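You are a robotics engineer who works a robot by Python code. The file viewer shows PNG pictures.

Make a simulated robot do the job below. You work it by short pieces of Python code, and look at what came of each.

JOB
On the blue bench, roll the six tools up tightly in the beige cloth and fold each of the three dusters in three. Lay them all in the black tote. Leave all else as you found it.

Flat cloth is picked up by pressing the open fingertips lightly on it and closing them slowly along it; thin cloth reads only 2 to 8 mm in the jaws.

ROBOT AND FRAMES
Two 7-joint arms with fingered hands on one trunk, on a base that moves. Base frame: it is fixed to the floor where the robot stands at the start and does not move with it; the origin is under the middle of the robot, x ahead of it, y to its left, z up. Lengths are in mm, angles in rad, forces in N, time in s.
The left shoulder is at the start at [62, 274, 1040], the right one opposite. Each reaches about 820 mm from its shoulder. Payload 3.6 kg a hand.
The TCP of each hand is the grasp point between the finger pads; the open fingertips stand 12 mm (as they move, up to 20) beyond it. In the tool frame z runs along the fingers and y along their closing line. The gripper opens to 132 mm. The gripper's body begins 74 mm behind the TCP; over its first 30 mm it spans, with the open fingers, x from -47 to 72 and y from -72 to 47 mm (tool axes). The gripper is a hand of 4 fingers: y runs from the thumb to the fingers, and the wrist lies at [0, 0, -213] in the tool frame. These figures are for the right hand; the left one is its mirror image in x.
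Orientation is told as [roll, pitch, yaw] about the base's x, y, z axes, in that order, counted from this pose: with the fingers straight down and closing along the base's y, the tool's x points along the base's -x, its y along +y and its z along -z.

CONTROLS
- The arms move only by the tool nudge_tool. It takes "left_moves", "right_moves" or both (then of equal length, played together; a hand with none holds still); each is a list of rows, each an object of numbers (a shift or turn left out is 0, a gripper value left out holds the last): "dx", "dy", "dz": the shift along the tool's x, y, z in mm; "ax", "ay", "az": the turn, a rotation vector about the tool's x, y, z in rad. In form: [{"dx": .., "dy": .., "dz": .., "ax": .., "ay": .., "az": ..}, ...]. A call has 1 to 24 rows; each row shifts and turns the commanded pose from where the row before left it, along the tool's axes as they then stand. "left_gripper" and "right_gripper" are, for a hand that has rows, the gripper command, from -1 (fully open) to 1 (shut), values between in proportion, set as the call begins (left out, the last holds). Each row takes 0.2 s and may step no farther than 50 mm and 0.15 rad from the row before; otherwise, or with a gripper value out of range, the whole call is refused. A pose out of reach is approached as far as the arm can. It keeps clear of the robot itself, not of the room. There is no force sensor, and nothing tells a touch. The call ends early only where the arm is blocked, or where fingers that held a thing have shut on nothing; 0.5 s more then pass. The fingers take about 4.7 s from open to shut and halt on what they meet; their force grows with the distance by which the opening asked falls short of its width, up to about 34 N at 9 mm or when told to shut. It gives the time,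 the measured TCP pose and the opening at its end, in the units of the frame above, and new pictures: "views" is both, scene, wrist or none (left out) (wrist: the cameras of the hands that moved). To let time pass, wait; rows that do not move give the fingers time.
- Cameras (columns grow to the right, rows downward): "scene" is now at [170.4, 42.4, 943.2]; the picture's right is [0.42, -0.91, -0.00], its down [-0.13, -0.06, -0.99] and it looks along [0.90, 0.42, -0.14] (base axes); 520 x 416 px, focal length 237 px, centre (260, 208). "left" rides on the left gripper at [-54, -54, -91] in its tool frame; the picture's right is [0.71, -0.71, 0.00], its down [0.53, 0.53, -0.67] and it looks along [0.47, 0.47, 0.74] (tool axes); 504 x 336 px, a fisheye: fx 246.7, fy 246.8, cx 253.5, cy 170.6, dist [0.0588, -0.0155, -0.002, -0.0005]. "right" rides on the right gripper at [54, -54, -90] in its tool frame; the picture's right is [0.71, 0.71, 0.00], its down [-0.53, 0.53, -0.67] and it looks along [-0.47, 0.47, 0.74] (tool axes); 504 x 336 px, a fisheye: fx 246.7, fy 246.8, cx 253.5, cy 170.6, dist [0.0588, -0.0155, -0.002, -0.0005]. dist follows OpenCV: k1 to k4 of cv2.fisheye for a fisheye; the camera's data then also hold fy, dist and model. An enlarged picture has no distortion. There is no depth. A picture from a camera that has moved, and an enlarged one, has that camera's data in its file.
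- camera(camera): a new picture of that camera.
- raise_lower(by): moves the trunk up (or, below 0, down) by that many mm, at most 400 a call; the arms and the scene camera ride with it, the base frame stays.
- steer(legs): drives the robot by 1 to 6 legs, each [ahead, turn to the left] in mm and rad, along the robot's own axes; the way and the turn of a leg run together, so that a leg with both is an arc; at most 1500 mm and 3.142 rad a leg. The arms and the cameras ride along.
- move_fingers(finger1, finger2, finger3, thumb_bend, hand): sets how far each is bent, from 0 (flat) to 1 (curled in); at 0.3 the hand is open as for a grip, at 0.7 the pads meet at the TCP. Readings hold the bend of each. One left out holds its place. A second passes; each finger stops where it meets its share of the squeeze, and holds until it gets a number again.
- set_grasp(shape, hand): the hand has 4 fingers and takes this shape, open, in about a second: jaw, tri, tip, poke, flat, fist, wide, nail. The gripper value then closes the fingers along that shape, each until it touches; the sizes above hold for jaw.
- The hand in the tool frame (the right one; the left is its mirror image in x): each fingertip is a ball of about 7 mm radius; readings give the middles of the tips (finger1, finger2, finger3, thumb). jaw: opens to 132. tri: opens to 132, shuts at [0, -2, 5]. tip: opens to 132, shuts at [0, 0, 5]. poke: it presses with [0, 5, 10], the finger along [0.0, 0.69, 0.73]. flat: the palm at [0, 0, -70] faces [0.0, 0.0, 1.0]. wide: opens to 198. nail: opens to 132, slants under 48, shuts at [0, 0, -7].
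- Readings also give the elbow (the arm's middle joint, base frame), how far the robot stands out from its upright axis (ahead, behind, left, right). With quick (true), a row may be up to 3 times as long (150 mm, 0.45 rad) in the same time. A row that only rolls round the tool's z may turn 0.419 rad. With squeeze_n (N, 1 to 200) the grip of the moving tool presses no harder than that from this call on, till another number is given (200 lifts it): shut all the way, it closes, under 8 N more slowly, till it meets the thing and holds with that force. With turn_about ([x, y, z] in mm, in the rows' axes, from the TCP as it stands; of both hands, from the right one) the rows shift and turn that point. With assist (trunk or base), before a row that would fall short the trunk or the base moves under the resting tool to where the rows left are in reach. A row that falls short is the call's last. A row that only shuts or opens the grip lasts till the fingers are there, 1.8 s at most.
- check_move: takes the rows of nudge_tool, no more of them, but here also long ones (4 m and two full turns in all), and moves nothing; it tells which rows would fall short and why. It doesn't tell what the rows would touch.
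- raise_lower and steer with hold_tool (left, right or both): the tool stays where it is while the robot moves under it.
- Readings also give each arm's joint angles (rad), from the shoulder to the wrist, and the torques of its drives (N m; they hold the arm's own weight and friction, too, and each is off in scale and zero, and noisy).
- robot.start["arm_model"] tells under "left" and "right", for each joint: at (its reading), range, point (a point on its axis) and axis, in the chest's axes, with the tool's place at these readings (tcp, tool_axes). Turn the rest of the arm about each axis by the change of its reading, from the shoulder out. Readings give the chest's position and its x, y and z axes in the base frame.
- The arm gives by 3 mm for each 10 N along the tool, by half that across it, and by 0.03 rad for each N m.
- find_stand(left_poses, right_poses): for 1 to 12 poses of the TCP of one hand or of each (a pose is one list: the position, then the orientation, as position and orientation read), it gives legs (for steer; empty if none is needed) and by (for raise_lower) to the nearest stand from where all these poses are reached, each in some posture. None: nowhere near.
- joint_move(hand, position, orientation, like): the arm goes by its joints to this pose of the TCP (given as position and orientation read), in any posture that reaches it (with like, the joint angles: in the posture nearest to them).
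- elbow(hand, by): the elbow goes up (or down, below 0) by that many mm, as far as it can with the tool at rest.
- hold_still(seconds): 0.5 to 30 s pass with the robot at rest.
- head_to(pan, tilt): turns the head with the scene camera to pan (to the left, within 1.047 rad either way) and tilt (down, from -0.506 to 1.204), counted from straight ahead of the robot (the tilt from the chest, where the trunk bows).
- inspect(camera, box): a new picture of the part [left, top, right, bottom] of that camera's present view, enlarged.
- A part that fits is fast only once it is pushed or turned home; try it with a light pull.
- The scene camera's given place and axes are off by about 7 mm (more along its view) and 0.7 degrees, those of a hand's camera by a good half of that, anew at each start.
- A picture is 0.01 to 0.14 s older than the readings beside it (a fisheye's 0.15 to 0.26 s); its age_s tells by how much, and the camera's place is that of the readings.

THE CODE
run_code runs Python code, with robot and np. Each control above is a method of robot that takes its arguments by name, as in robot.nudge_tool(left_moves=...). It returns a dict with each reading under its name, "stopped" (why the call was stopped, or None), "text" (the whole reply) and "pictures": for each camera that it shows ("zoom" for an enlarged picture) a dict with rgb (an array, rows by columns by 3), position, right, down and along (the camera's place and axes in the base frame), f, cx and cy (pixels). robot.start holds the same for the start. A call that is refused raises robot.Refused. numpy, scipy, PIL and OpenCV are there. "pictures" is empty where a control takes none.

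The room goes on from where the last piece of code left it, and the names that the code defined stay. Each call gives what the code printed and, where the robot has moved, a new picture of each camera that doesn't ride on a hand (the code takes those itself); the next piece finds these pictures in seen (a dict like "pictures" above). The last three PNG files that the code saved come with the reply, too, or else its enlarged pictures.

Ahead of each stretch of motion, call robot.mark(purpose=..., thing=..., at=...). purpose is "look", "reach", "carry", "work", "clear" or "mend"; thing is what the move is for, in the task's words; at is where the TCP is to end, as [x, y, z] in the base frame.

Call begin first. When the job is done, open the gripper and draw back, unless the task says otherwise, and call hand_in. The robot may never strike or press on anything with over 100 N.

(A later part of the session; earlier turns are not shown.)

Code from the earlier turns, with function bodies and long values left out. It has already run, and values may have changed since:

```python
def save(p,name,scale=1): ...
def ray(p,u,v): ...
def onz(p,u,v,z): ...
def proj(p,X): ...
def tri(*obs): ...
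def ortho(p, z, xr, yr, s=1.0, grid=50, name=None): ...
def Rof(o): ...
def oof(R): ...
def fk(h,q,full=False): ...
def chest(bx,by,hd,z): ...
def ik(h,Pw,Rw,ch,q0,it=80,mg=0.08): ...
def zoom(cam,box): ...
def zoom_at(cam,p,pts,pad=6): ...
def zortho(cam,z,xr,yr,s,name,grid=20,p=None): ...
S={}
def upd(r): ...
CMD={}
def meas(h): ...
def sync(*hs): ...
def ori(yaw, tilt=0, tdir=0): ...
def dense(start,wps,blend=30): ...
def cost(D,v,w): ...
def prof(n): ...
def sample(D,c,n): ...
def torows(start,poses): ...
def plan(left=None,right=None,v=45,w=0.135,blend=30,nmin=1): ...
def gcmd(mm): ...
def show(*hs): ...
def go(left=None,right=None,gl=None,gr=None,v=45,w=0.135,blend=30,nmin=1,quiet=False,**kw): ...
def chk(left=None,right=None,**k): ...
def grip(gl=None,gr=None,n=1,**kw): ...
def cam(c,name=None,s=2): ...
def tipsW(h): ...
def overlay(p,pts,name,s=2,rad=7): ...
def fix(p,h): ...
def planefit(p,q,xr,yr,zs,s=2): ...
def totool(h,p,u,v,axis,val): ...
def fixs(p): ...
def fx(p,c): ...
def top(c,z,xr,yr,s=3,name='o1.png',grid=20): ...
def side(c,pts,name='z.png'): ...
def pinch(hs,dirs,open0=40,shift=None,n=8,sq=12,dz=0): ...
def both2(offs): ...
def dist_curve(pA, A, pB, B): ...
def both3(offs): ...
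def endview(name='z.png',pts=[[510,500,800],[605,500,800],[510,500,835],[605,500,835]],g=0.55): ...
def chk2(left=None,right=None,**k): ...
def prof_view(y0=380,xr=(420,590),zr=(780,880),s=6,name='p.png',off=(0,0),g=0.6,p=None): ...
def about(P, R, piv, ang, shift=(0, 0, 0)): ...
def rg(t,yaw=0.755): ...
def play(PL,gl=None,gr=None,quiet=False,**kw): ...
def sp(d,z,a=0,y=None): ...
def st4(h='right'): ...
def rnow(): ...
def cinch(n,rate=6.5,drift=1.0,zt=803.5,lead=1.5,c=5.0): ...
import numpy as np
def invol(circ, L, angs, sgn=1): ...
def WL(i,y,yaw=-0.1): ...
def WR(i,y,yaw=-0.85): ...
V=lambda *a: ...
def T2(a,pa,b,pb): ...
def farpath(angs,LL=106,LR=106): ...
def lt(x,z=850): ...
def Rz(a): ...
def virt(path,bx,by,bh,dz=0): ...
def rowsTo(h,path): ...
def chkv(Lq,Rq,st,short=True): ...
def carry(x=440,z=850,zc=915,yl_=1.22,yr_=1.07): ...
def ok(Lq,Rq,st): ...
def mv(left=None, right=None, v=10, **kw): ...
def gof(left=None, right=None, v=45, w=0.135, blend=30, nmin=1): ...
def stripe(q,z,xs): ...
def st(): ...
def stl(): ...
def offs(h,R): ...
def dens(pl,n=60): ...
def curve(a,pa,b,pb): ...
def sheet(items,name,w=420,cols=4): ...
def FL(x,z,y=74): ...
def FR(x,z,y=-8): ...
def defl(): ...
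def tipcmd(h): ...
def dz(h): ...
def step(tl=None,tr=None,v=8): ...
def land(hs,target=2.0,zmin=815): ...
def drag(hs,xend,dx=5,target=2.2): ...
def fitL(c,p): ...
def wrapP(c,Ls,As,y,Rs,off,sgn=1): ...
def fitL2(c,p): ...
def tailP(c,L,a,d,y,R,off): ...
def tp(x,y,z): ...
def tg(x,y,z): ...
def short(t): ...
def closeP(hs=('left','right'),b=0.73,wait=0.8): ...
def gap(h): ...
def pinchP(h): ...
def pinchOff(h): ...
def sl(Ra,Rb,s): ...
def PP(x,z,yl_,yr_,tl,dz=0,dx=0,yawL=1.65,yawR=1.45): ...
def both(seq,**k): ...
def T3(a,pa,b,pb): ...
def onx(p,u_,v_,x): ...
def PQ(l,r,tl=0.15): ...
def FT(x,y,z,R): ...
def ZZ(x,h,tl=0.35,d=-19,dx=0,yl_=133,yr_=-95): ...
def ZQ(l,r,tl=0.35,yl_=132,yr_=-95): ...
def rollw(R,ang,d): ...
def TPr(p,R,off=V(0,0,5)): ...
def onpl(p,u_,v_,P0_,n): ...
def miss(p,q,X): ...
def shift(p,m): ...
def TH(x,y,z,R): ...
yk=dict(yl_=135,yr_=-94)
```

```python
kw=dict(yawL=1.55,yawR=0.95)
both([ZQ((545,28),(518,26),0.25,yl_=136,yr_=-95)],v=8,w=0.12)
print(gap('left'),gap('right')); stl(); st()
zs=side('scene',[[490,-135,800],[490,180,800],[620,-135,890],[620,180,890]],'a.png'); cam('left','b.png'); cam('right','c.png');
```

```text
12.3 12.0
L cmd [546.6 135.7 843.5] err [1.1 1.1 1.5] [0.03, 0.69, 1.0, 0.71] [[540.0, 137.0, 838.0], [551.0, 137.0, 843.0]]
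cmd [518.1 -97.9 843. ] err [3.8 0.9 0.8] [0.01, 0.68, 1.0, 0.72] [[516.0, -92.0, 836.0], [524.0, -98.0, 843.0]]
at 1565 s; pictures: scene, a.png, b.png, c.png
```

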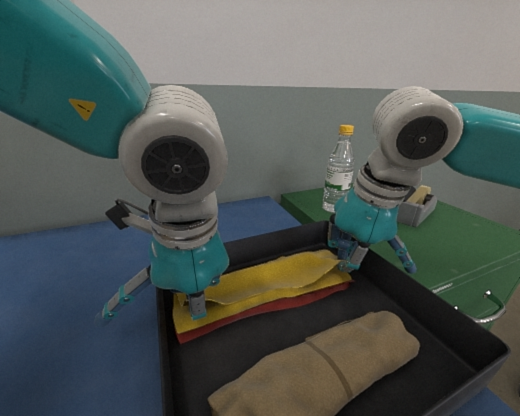

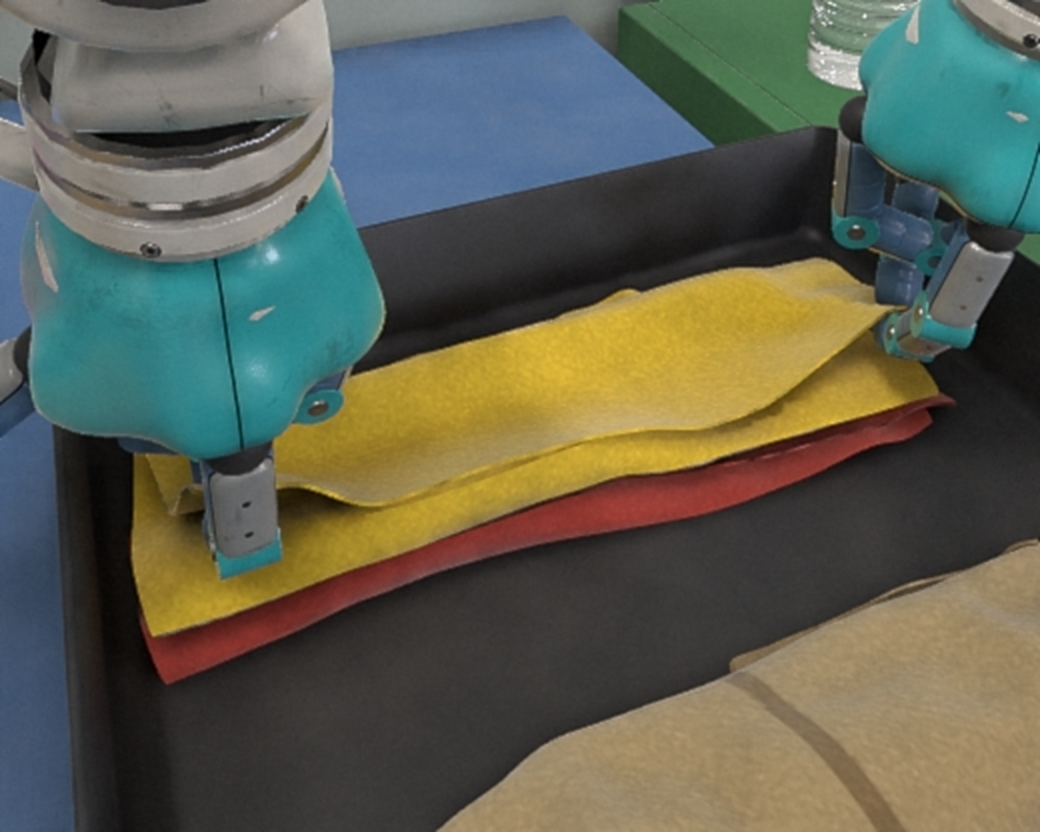

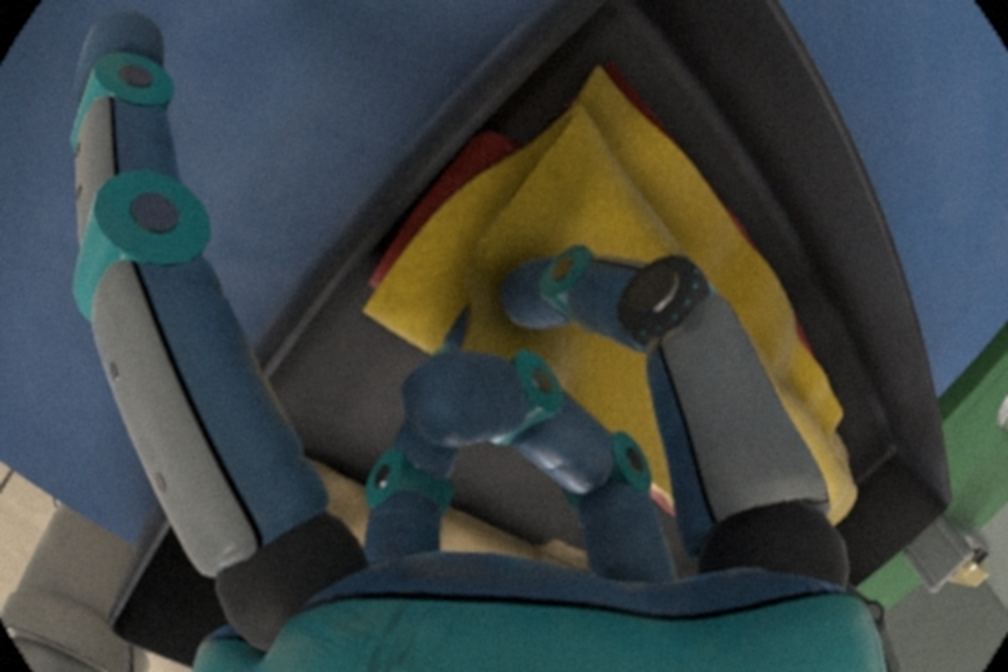

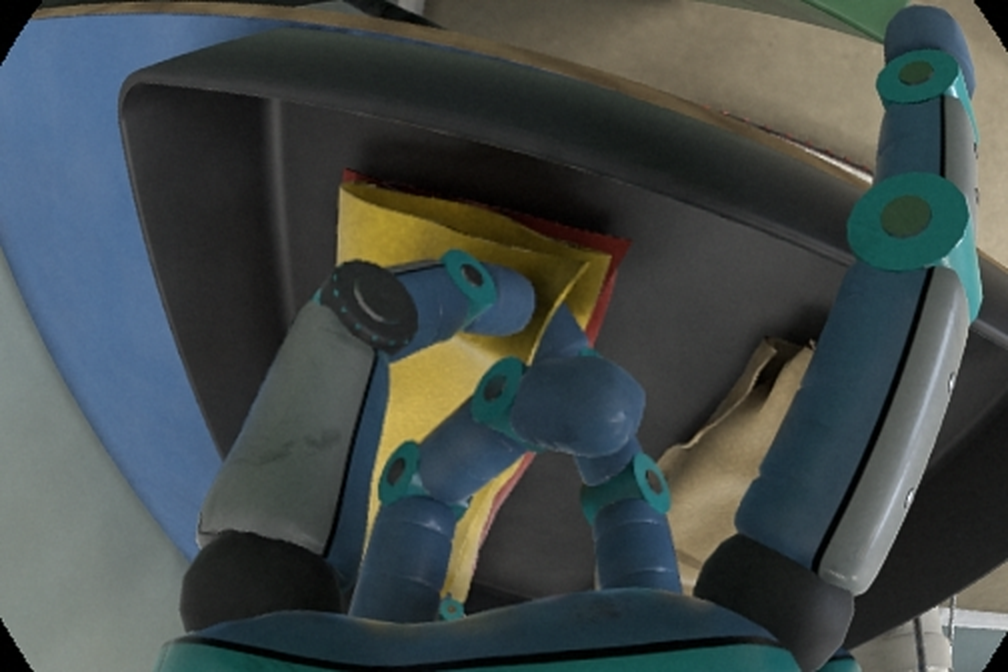

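```python
robot.mark(purpose='clear',thing='yellow duster',at=[520,140,920])
upd(robot.move_fingers(finger2=0.61,thumb_bend=0.58,hand='left'))
upd(robot.move_fingers(finger2=0.62,thumb_bend=0.58,hand='right'))
Pl,Rl=CMD['left']; Pr,Rr=CMD['right']
l=[(Pl+V(-20,1,3),Rl),(Pl+V(-28,2,22),Rl),(Pl+V(-20,10,80),Rl)]; r=[(Pr+V(-12,0,3),Rr),(Pr+V(-16,0,22),Rr),(Pr+V(-5,4,80),Rr)]
t=chk2(l,r); print(short(t))
gof(l,r,v=14,blend=8)
stl(); st()
side('scene',[[490,-135,800],[490,180,800],[620,-135,850],[620,180,850]],'a.png'); top('left',824,(480,640),(20,190),4,'b.png'); top('right',824,(480,640),(-145,25),4,'c.png');
```

```text
ok
L cmd [526.6 145.7 923.5] err [1.8 0.7 1.7] [0.02, 0.61, 1.0, 0.57] [[509.0, 146.0, 915.0], [557.0, 146.0, 927.0]]
cmd [513.1 -93.9 923. ] err [2.8 1.1 0.3] [0.01, 0.62, 1.0, 0.57] [[501.0, -81.0, 914.0], [539.0, -109.0, 924.0]]
at 1570 s; pictures: scene, a.png, b.png, c.png
```

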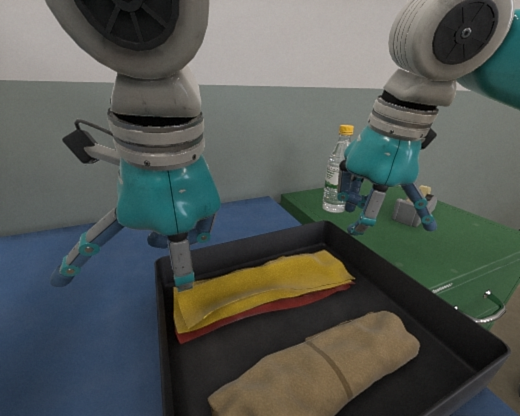

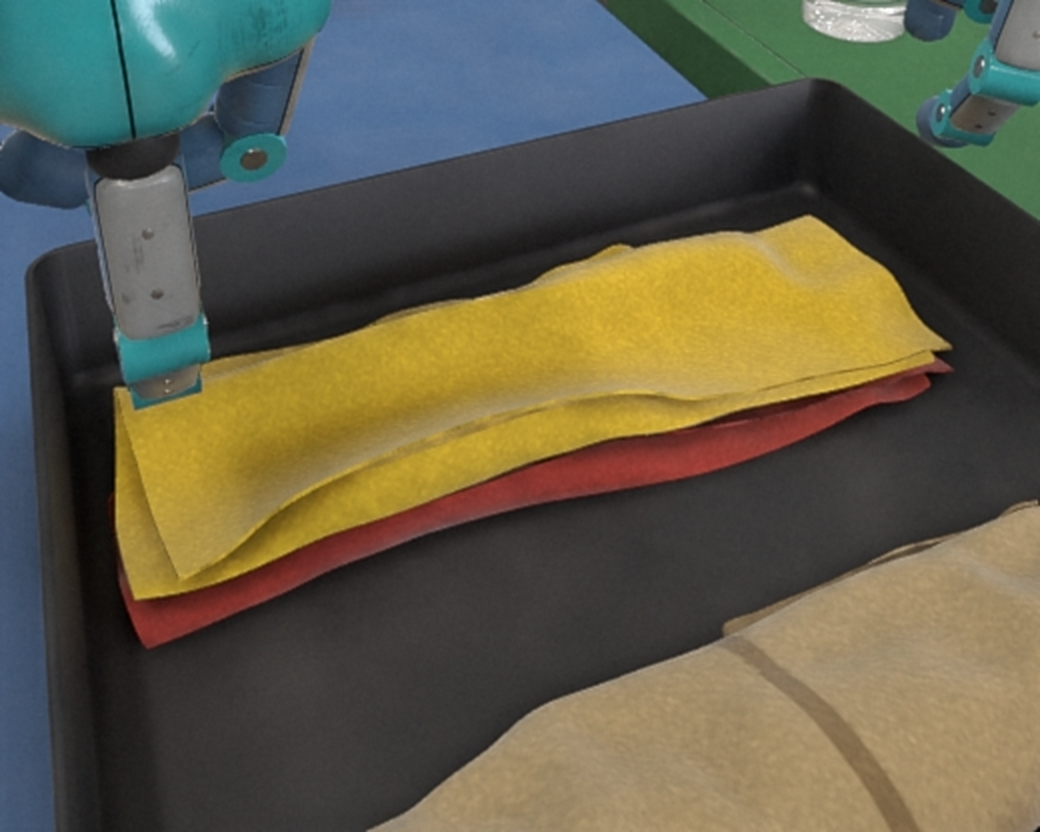

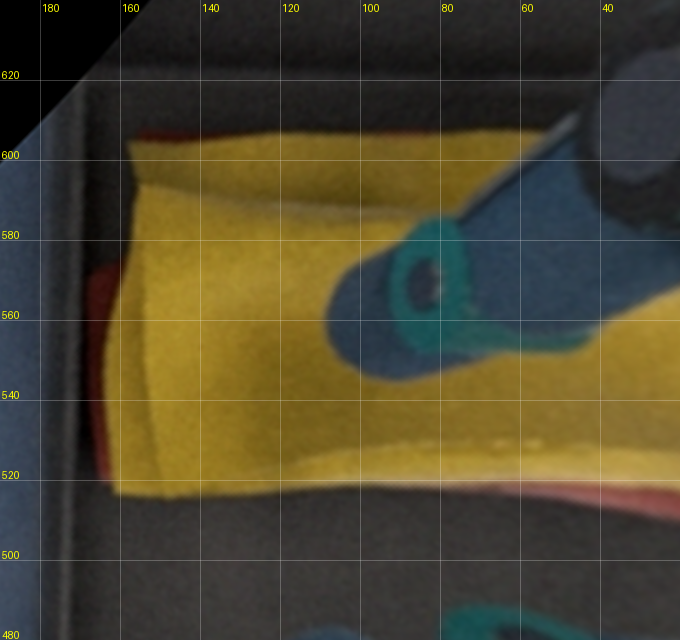

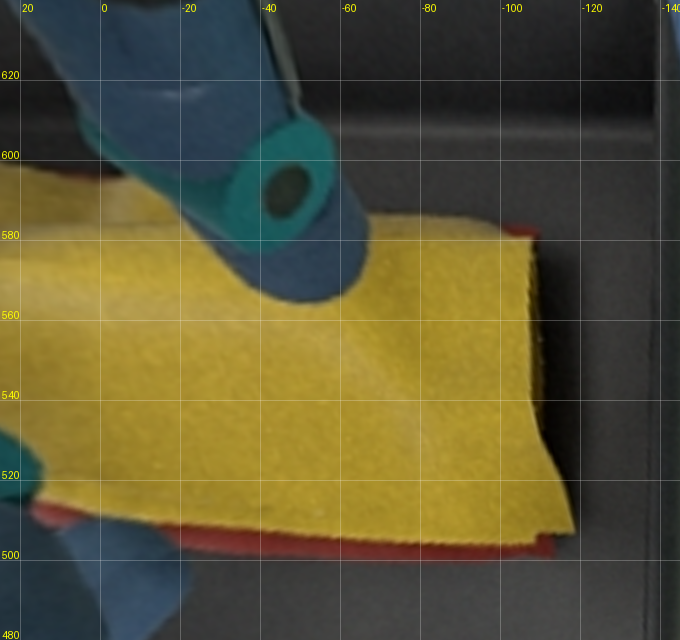

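```python
pz=[[490,-135,800],[490,180,800],[620,-135,850],[620,180,850]]
zs=side('scene',pz,'a.png'); zr=side('right',[[490,-135,800],[490,-40,800],[620,-135,850],[620,-40,850]],'b.png'); zl=side('left',[[490,90,800],[490,185,800],[625,90,850],[625,185,850]],'c.png')
```

```text
at 1570 s; pictures: a.png, b.png, c.png
```

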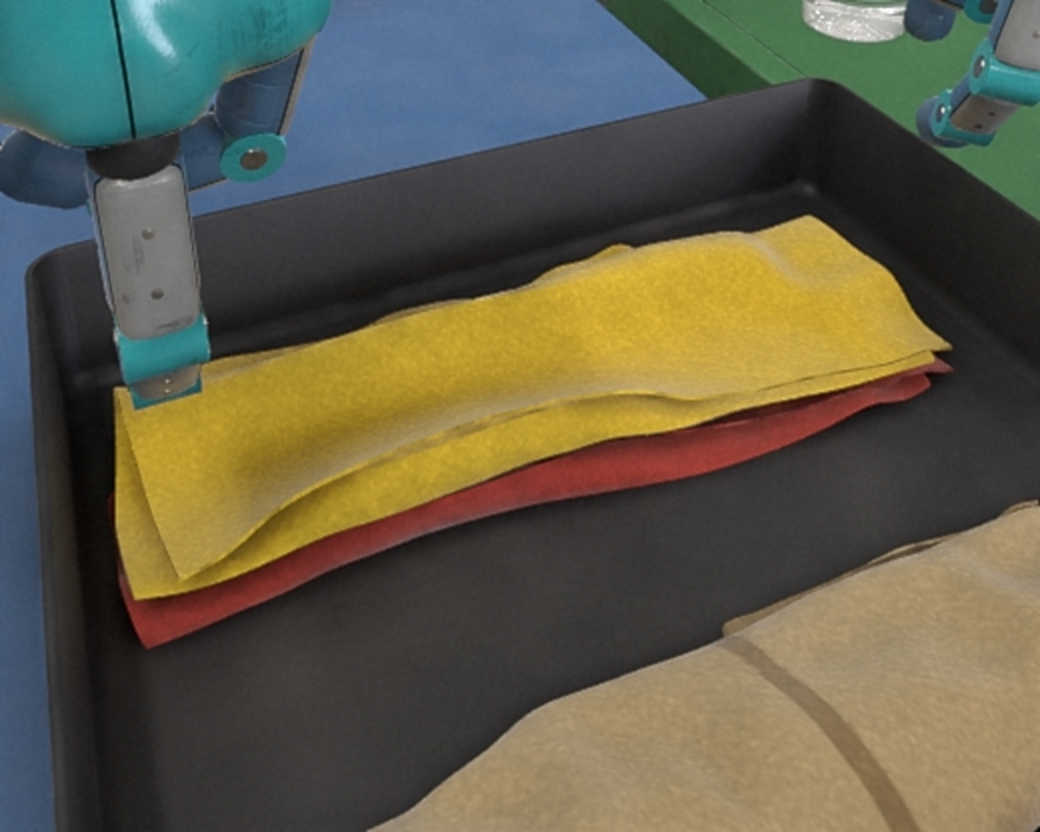

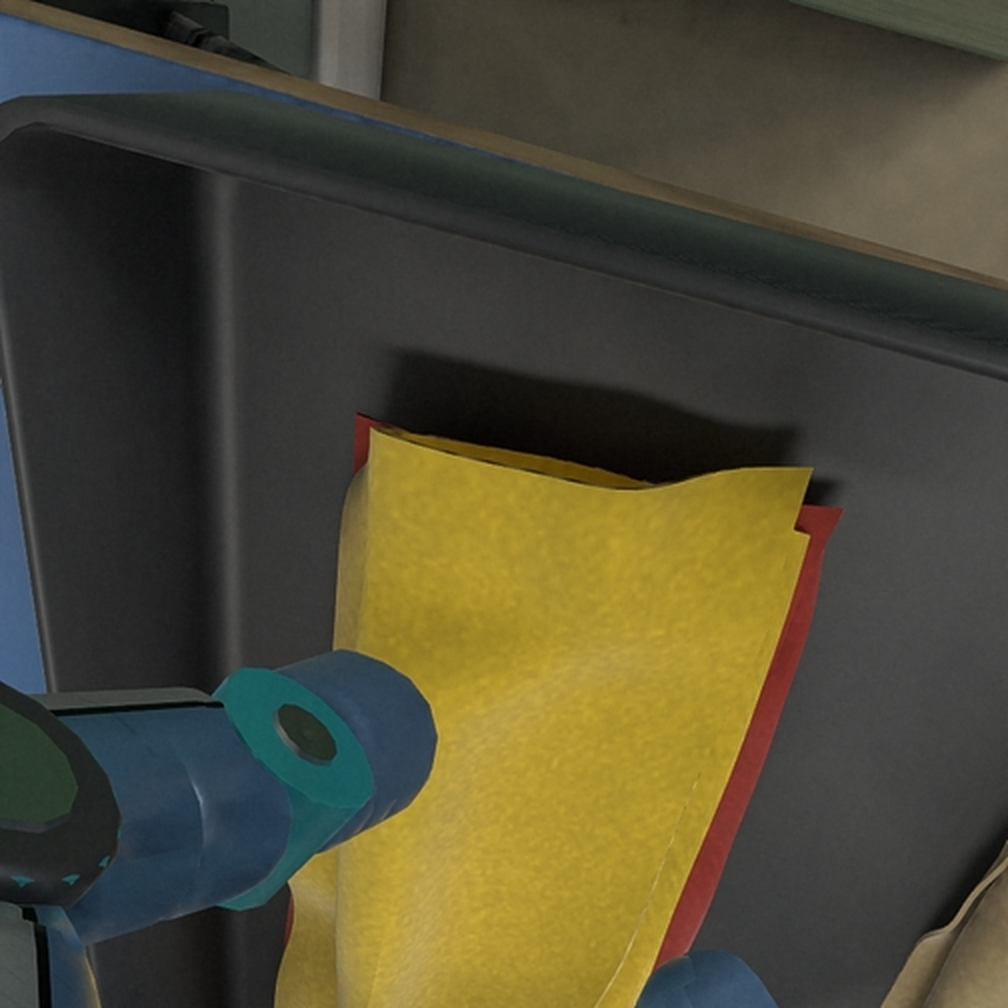

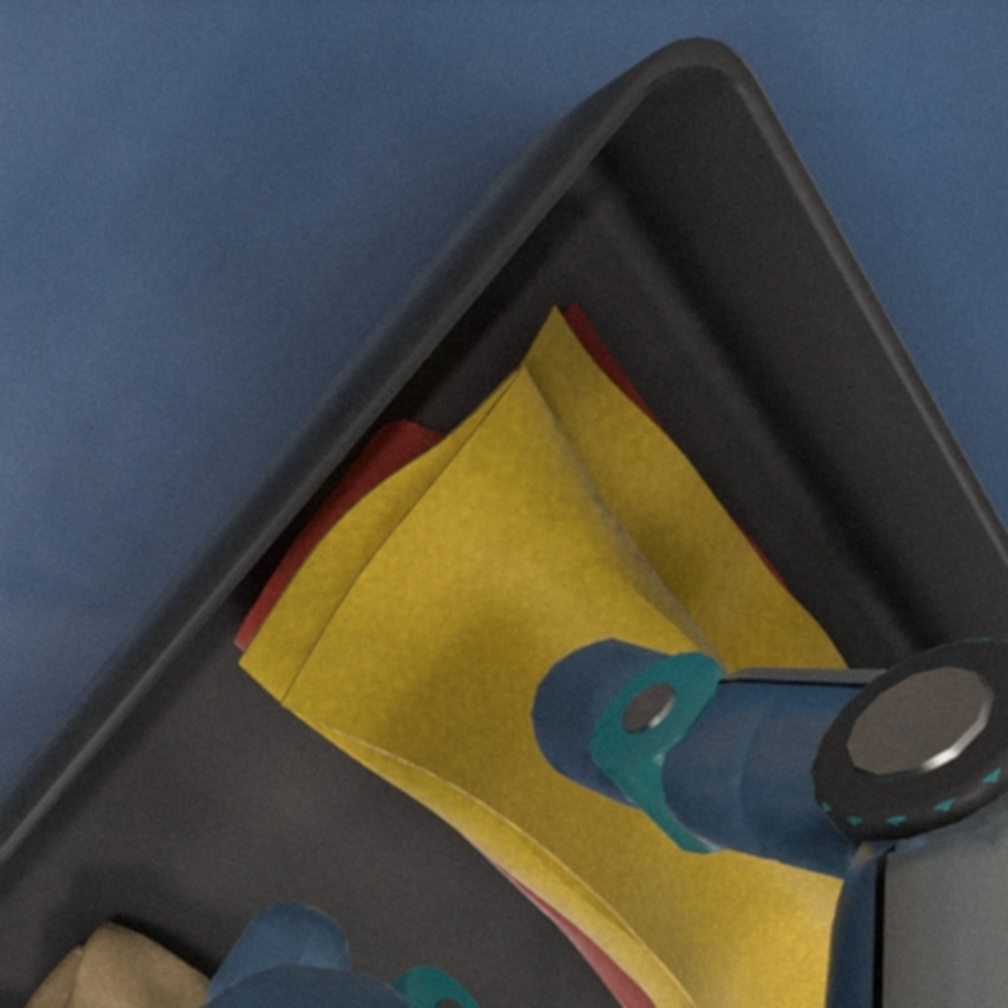

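```python
print(stl() if False else '')
r=robot.camera(camera='scene')
print(r['text'][:2500])
```

```text

taken
at 1570 s; pictures: none, as the robot has not moved
```

```python
robot.mark(purpose='look',thing='white duster',at=[527,146,924])
r=robot.head_to(pan=0.55,tilt=0.35); upd(r)
p=cam('scene','s.png')
stl()
```

```text
L cmd [526.6 145.7 923.5] err [1.8 0.7 1.5] [0.02, 0.61, 1.0, 0.57] [[509.0, 146.0, 914.0], [557.0, 146.0, 926.0]]
at 1572 s; pictures: scene, s.png
```

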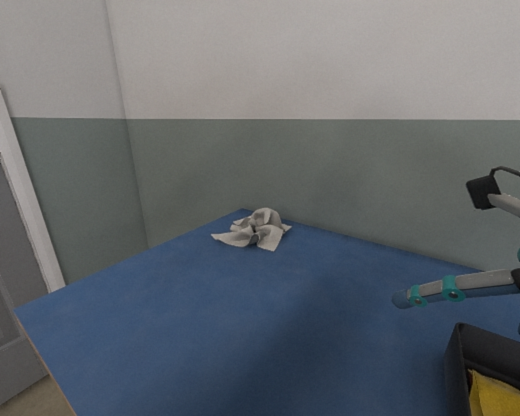

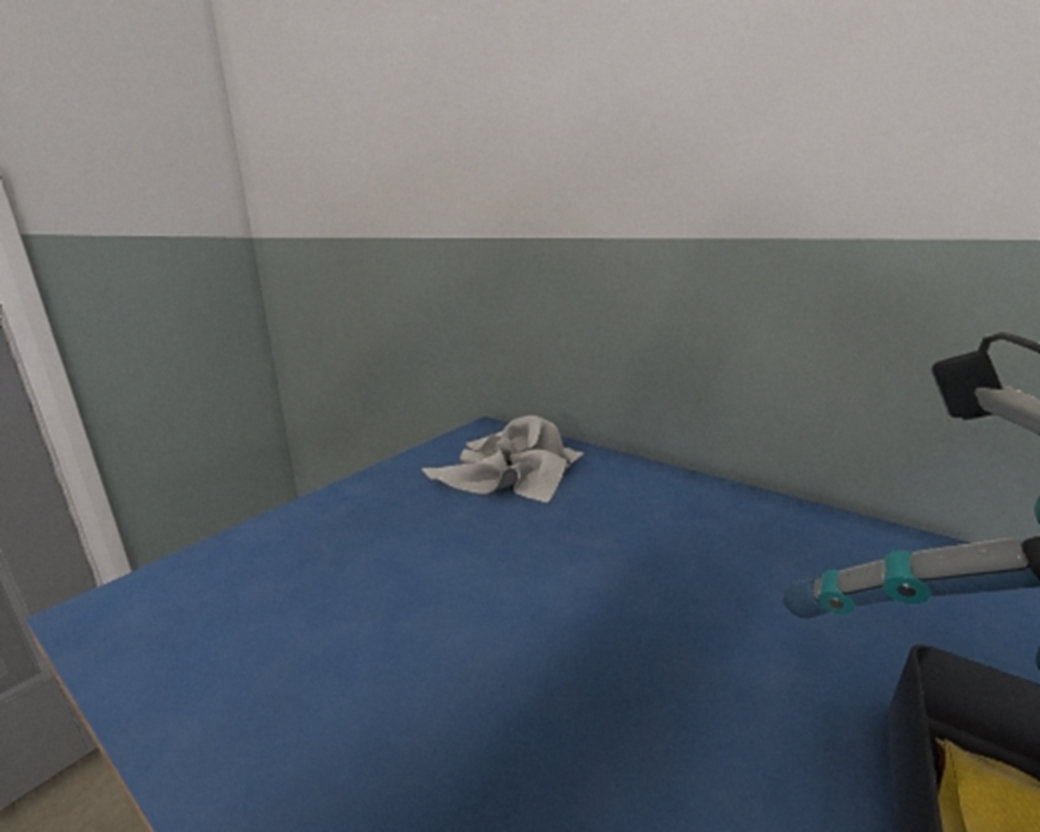

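```python
r=robot.inspect(camera='scene',box=[205,190,301,266])
q=r['pictures']['zoom']; save(q,'z.png',2)
zw=fx(q,'scene')
print(q['rgb'].shape, q['position'])
ortho(zw,802,(680,900),(450,740),4,grid=20,name='o1.png')
```

```text
(416, 520, 3) [ 289.5  255.7 1098.7]
at 1572 s; pictures: z.png, o1.png
```

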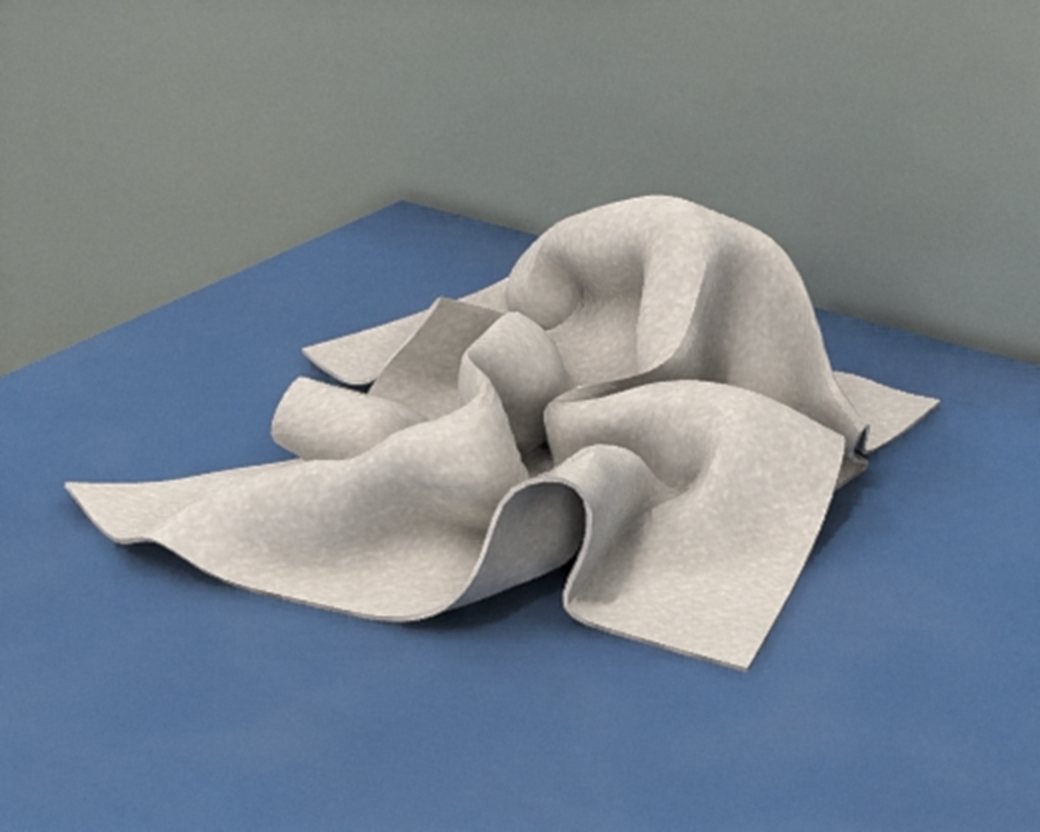

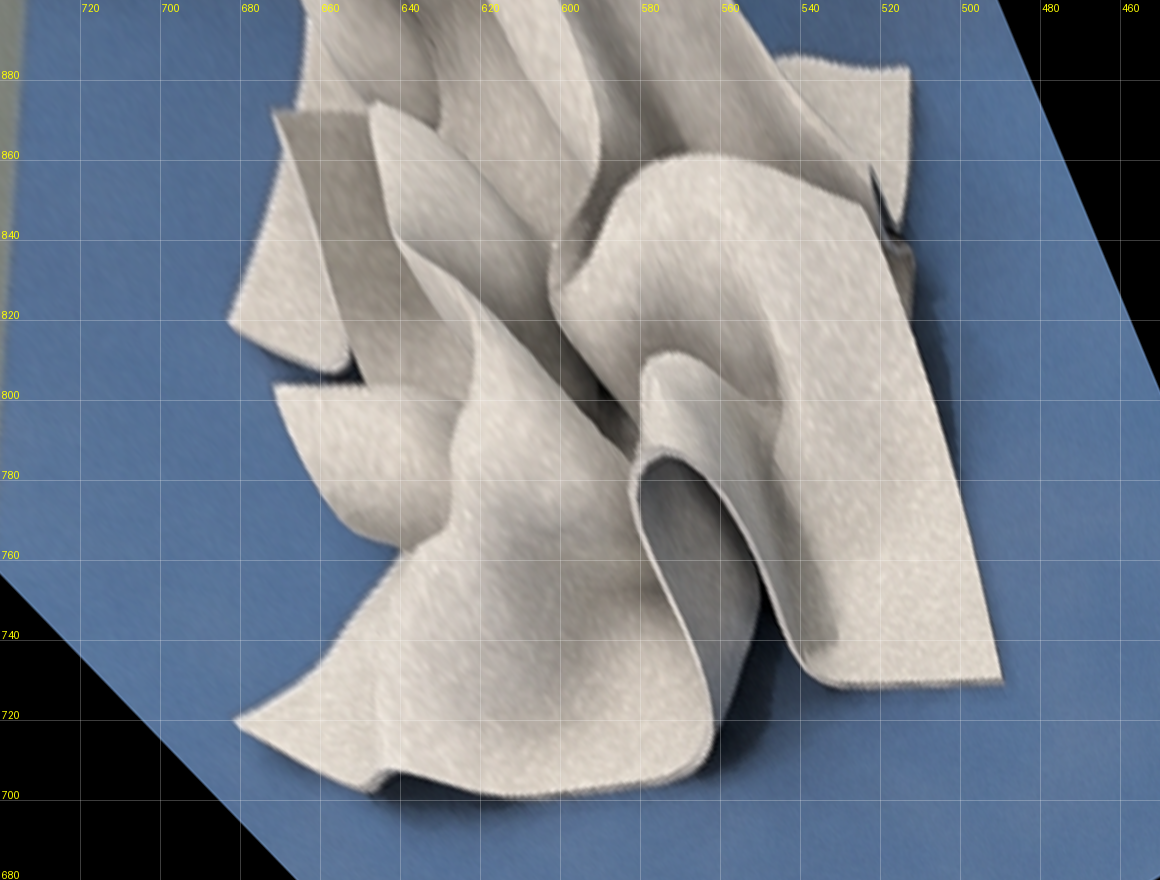

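```python
print(S['left_joint angles'], S["left joints allow a turn about the tool's z of"], S['chest position'], S['chest axes'], S['trunk travel left (down, up)'])
def Rdc(d,c):
    d=np.array(d,float); d/=np.linalg.norm(d); c=np.array(c,float); c=c-d*(c@d); c/=np.linalg.norm(c)
    return np.stack([np.cross(c,d),c,d],1)
def yawof(R):
    d=R[:,2]; tl=np.arccos(-d[2]); td=np.arctan2(d[1],d[0]); M=ori(0,tl,td).T@R
    return round(float(-np.arctan2(M[1,0],M[0,0])),2),round(float(tl),2),round(float(td),2)
print(yawof(ori(0.4,0.6,0.3)))
Rg=Rdc((0.52,0.44,-0.73),(-0.3,0.9,0.325)); print(yawof(Rg))
for Rg_ in [Rg, ori(0.3,0.7,0.5), ori(0.3,0.6,0.4),ori(0.3,0.85,0.7)]:
    seq=[(V(540,200,990),ori(1.3,0.35,0)),(V(660,430,920),sl(ori(1.3,0.35,0),Rg_,0.8)),(V(750,510,820),Rg_)]
    print(yawof(Rg_),chk2(seq))
    seq2=seq+[(V(700,480,950),Rg_),(V(590,400,1150),ori(-0.8,0.7,-0.3)),(V(570,135,1130),ori(-1.55,0.35,0)),(V(520,135,860),ori(-1.55,0.25,0))]
    print('   ',chk2(seq2))
```

```text
[1.957, 0.192, -1.857, 1.613, -1.511, 0.983, 1.766] [4.712, -1.222] [132.0, 202.3, 1185.3] [[0.9998, 0.0039, -0.0184], [-0.0039, 1.0, 0.0001], [0.0184, 0.0, 0.9998]] [-462.0, 214.0]
(0.4, 0.6, 0.3)
(0.2, 0.75, 0.7)
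(0.2, 0.75, 0.7) every row is in reach
    every row is in reach
(0.3, 0.7, 0.5) every row is in reach
    every row is in reach
(0.3, 0.6, 0.4) every row is in reach
    every row is in reach
(0.3, 0.85, 0.7) every row is in reach
    every row is in reach
at 1572 s; pictures: scene
```

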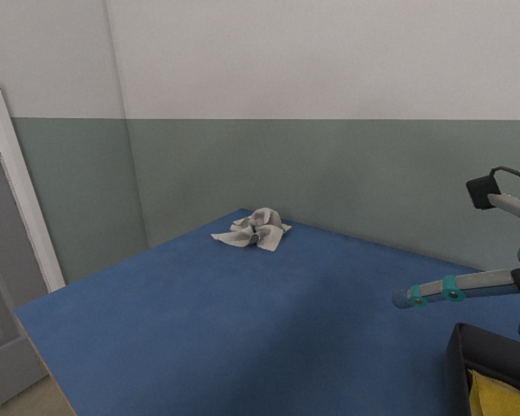

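```python
Rg=ori(0.2,0.75,0.7)
robot.mark(purpose='reach',thing='white duster',at=[755,515,820])
Rs=CMD['left'][1]
seq=[(V(560,220,965),sl(Rs,Rg,0.25)),(V(640,380,945),sl(Rs,Rg,0.75)),(V(708,462,880),Rg)]
t=chk2(seq); print(t)
if t.startswith('every'): gof(seq)
stl()
pl=fx(cam('left','l.png'),'left')
ps=fx(cam('scene'),'scene')
r=robot.inspect(camera='scene',box=[205,150,345,262]); q=r['pictures']['zoom']; save(q,'z.png',2); zw2=fx(q,'scene')
print(tipsW('left').round(1))
```

```text
every row is in reach
L cmd [708. 462. 880.] err [1.  1.3 1.3] [0.02, 0.61, 1.0, 0.57] [[705.0, 485.0, 884.0], [720.0, 441.0, 868.0]]
[[781.3 463.5 948.7]
 [704.9 484.9 883.9]
 [702.9 447.5 919.5]
 [720.4 440.6 868.1]]
at 1575 s; pictures: scene, l.png, z.png
```

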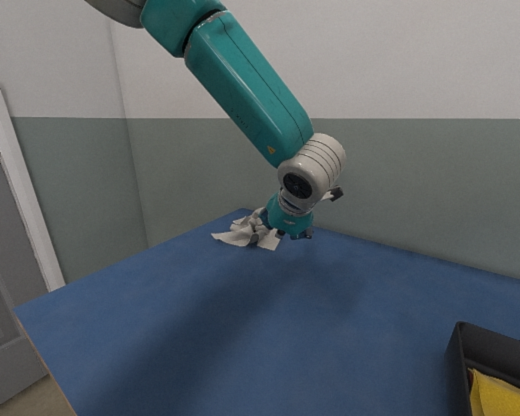

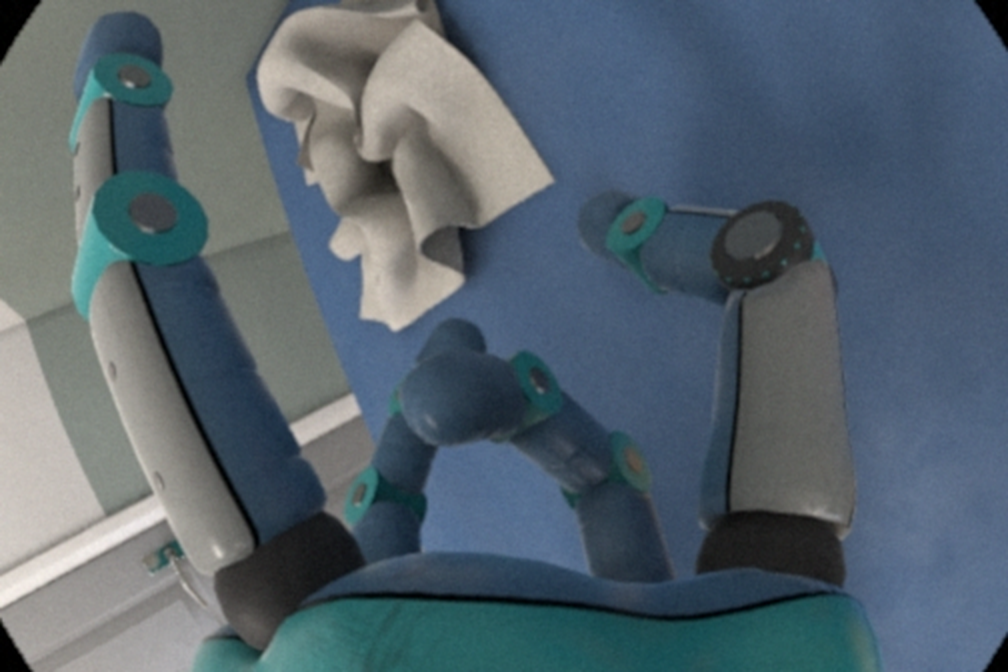

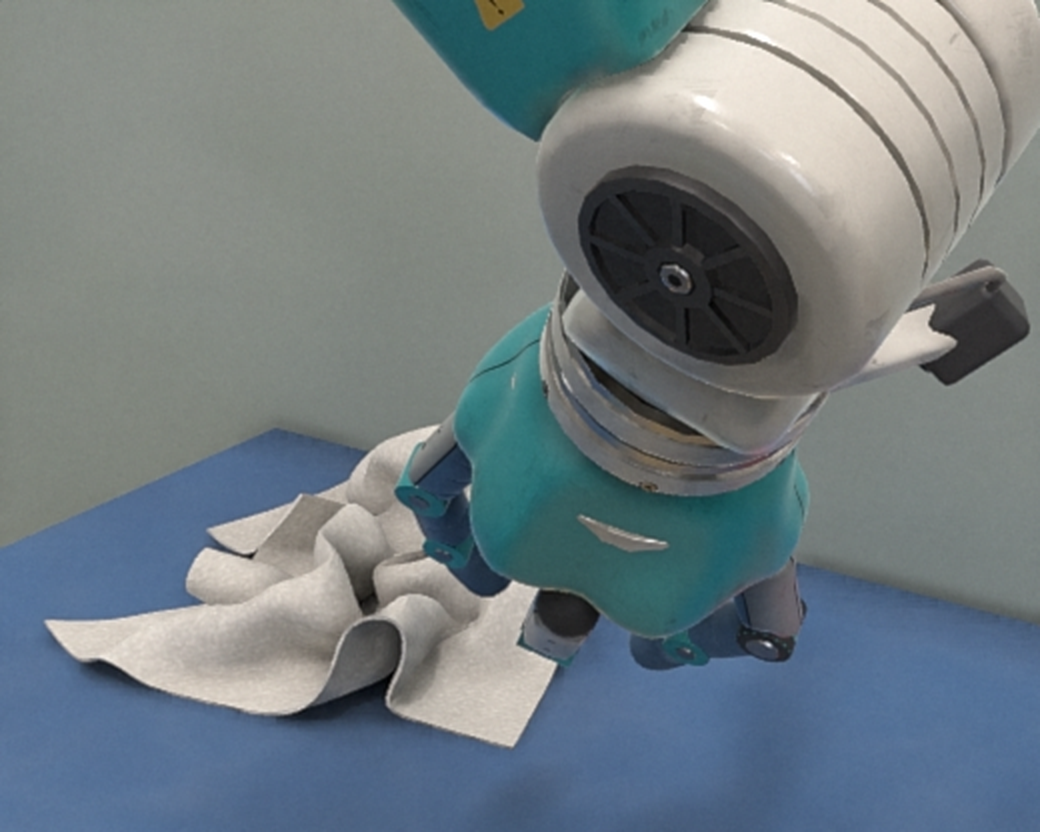

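```python
Tw=tipsW('left')
m1=miss(zw2,(482,574),Tw[1]); m2=miss(zw2,(652,649),Tw[3]); print(m1.round(1),m2.round(1))
print('wrist miss',miss(pl,(452,352),Tw[1]).round(1),miss(pl,(610,224),Tw[3]).round(1))
mm=(m1+m2)/2
zwc=shift(zw,mm); zw2c=shift(zw2,mm)
for nm,a,b in [('corner',(748,668),(554,181)),('kink',(843,437),(418,22)),('near-left bend',(572,615),(478,228)),('NL corner',(66,484),(360,318))]:
    print(nm,T3(zwc,a,pl,b),'raw',T3(zw,a,pl,b),'left on z802',onz(pl,b[0]/2,b[1]/2,802).round(1),'scene on z802',onz(zwc,a[0]/2,a[1]/2,802).round(1))
print('corner2',T3(zw2c,(514,746),pl,(554,181)))
r=robot.inspect(camera='left',box=[170,0,320,120]); q=r['pictures']['zoom']; save(q,'zl.png',2); zl=fx(q,'left'); print(q['rgb'].shape)
```

```text
[ 4.1 -0.3  7.5] [ 4.   3.7 10.1]
wrist miss [ 1.  -1.7 -2.5] [-0.3  1.2  0.7]
corner (array([745.8, 496.5, 803.2]), [0.6, 0.6]) raw (array([747.5, 500.5, 792.3]), [2.5, 2.5]) left on z802 [746.  496.6 802. ] scene on z802 [748.1 498.3 802. ]
kink (array([832.3, 516.7, 821.1]), [0.4, 0.4]) raw (array([839.9, 523.2, 808.8]), [3.3, 3.3]) left on z802 [847.1 534.3 802. ] scene on z802 [869.2 534.8 802. ]
near-left bend (array([741.8, 542.1, 806.1]), [0.4, 0.4]) raw (array([742.6, 546. , 796.9]), [4.2, 4.2]) left on z802 [742.5 546.8 802. ] scene on z802 [747.6 545.5 802. ]
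NL corner (array([725.7, 684.3, 806.5]), [2.7, 2.7]) raw (array([725.2, 687.5, 799.7]), [1.8, 1.8]) left on z802 [725.4 687.1 802. ] scene on z802 [736.3 695.6 802. ]
corner2 (array([745.7, 496. , 803.9]), [0.6, 0.6])
(504, 504, 3)
at 1575 s; pictures: zl.png
```

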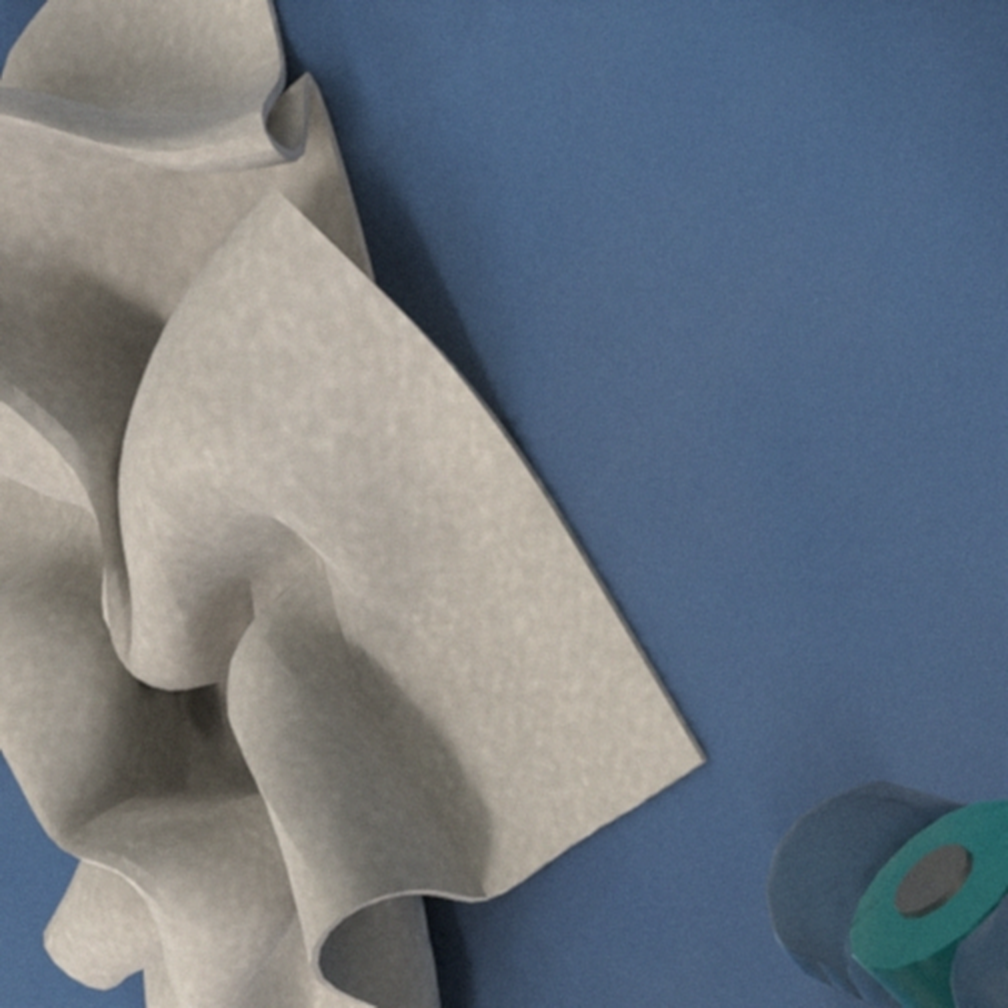

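```python
for nm,a,b in [('arch top hem',(548,478),(319,962)),('arch right shoulder',(588,505),(350,910)),('foot right',(572,615),(492,897)),('ridge back',(620,447),(240,650)),('corner',(748,668),(706,762))]:
    print(nm,T2(zwc,a,zl,b))
print(curve(zwc,[(572,615),(566,600),(578,565),(588,535),(589,505),(575,484),(548,477),(520,485),(500,505),(488,545),(470,585),(445,610),(410,622)],zl,[(492,897),(460,895),(420,893),(380,898),(345,915),(322,945),(318,970),(335,990),(372,1006)]))
```

```text
arch top hem (array([740.3, 546.5, 839.6]), [1.3, 1.3])
arch right shoulder (array([745.4, 539.8, 833.9]), [0.4, 0.4])
foot right (array([742. , 541.6, 805.3]), [0.5, 0.5])
ridge back (array([790.7, 557.5, 823.7]), [1.7, 1.7])
corner (array([745.3, 496. , 803.4]), [0.9, 0.9])
(572, 615) [742.5 542.3 805.3] [0.0, 0.0] [485. 897.]
(566, 600) [744.2 545.  807.8] [0.0, 0.0] [460. 895.]
(578, 565) [745.4 542.4 817.2] [0.0, 0.0] [425. 893.]
(588, 535) [745.7 539.8 825.7] [0.0, 0.0] [393. 896.]
(589, 505) [745.1 539.1 833.8] [0.0, 0.0] [356. 909.]
(575, 484) [742.1 541.  839.9] [0.1, 0.1] [325. 942.]
(548, 477) [739.3 545.9 840.5] [1.2, 1.2] [318. 969.]
(520, 485) [740.3 554.  835.2] [1.9, 1.9] [318. 969.]
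(500, 505) [741.1 560.8 828.9] [0.9, 0.9] [318. 969.]
(488, 545) [748.5 569.9 813.5] [0.0, 0.0] [338. 925.]
(470, 585) [752.  577.8 798.6] [0.0, 0.0] [369. 903.]
(445, 610) [753.9 587.  788.2] [0.1, 0.1] [379. 899.]
(410, 622) [755.6 599.  780.1] [0.2, 0.2] [372. 902.]
None
at 1575 s; pictures: none, as the robot has not moved
```

```python
Rg=ori(0.22,0.62,0.22)
robot.mark(purpose='reach',thing='white duster',at=[754,551,827])
Pg=V(757,551.5,824)-Rg@V(0,0,5)-V(1,1.3,1.3)
seq=[(Pg-Rg[:,2]*42,Rg),(Pg,Rg)]
t=chk2(seq); print(t)
if t.startswith('every'):
    gof(seq,v=35,blend=20)
    stl()
    cam('left','l0.png')
    closeP(('left',),0.74,0.8)
    print(gap('left'),S['left_bend'])
    cam('left','l.png')
```

```text
every row is in reach
L cmd [753.2 549.6 826.8] err [0.3 1.6 1.7] [0.02, 0.61, 1.0, 0.57] [[751.0, 573.0, 824.0], [763.0, 525.0, 824.0]]
13.6 [0.02, 0.69, 1.0, 0.71]
at 1578 s; pictures: scene, l0.png, l.png
```

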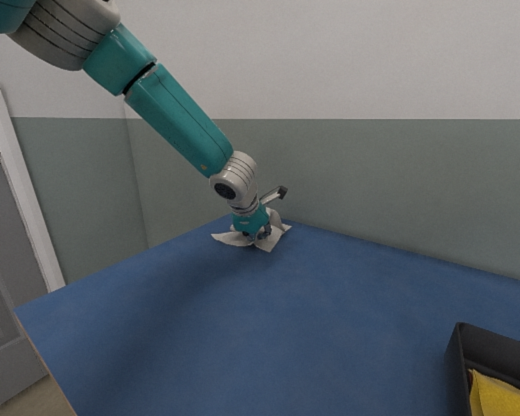

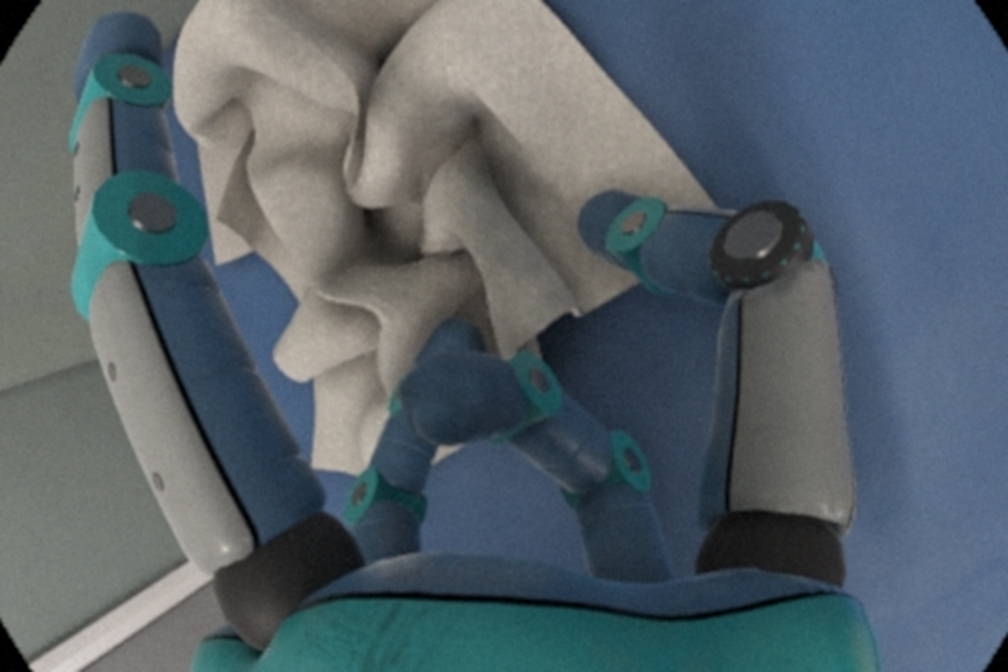

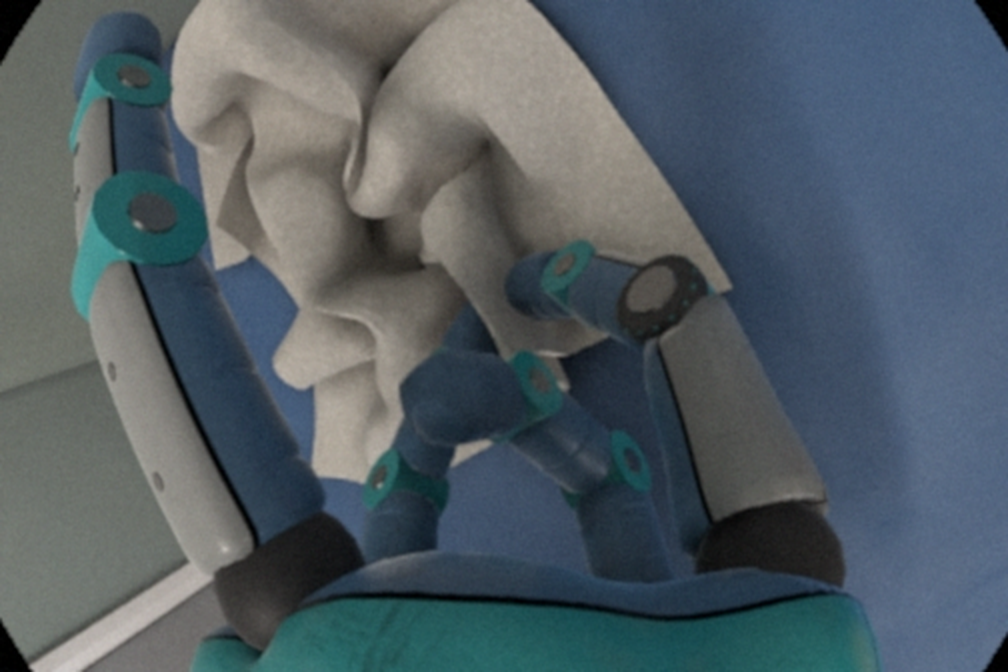

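```python
robot.mark(purpose='carry',thing='white duster',at=[620,310,1250])
Ru=ori(0.1,0.75,0.0)
seq=[(V(742,540,900),Rg),(V(690,460,1090),sl(Rg,Ru,0.6)),(V(620,310,1250),Ru)]
t=chk2(seq); print(t)
if t.startswith('every'):
    gof(seq,v=38,blend=50)
    stl(); print(gap('left'))
    r=robot.head_to(pan=0.15,tilt=0.1); upd(r)
    cam('left','l.png')
    ps=fx(cam('scene','s.png'),'scene')
```

```text
every row is in reach
L cmd [ 620.  310. 1250.] err [1.  0.6 2. ] [0.02, 0.69, 1.0, 0.71] [[624.0, 319.0, 1247.0], [623.0, 306.0, 1250.0]]
13.6
at 1586 s; pictures: scene, l.png, s.png
```

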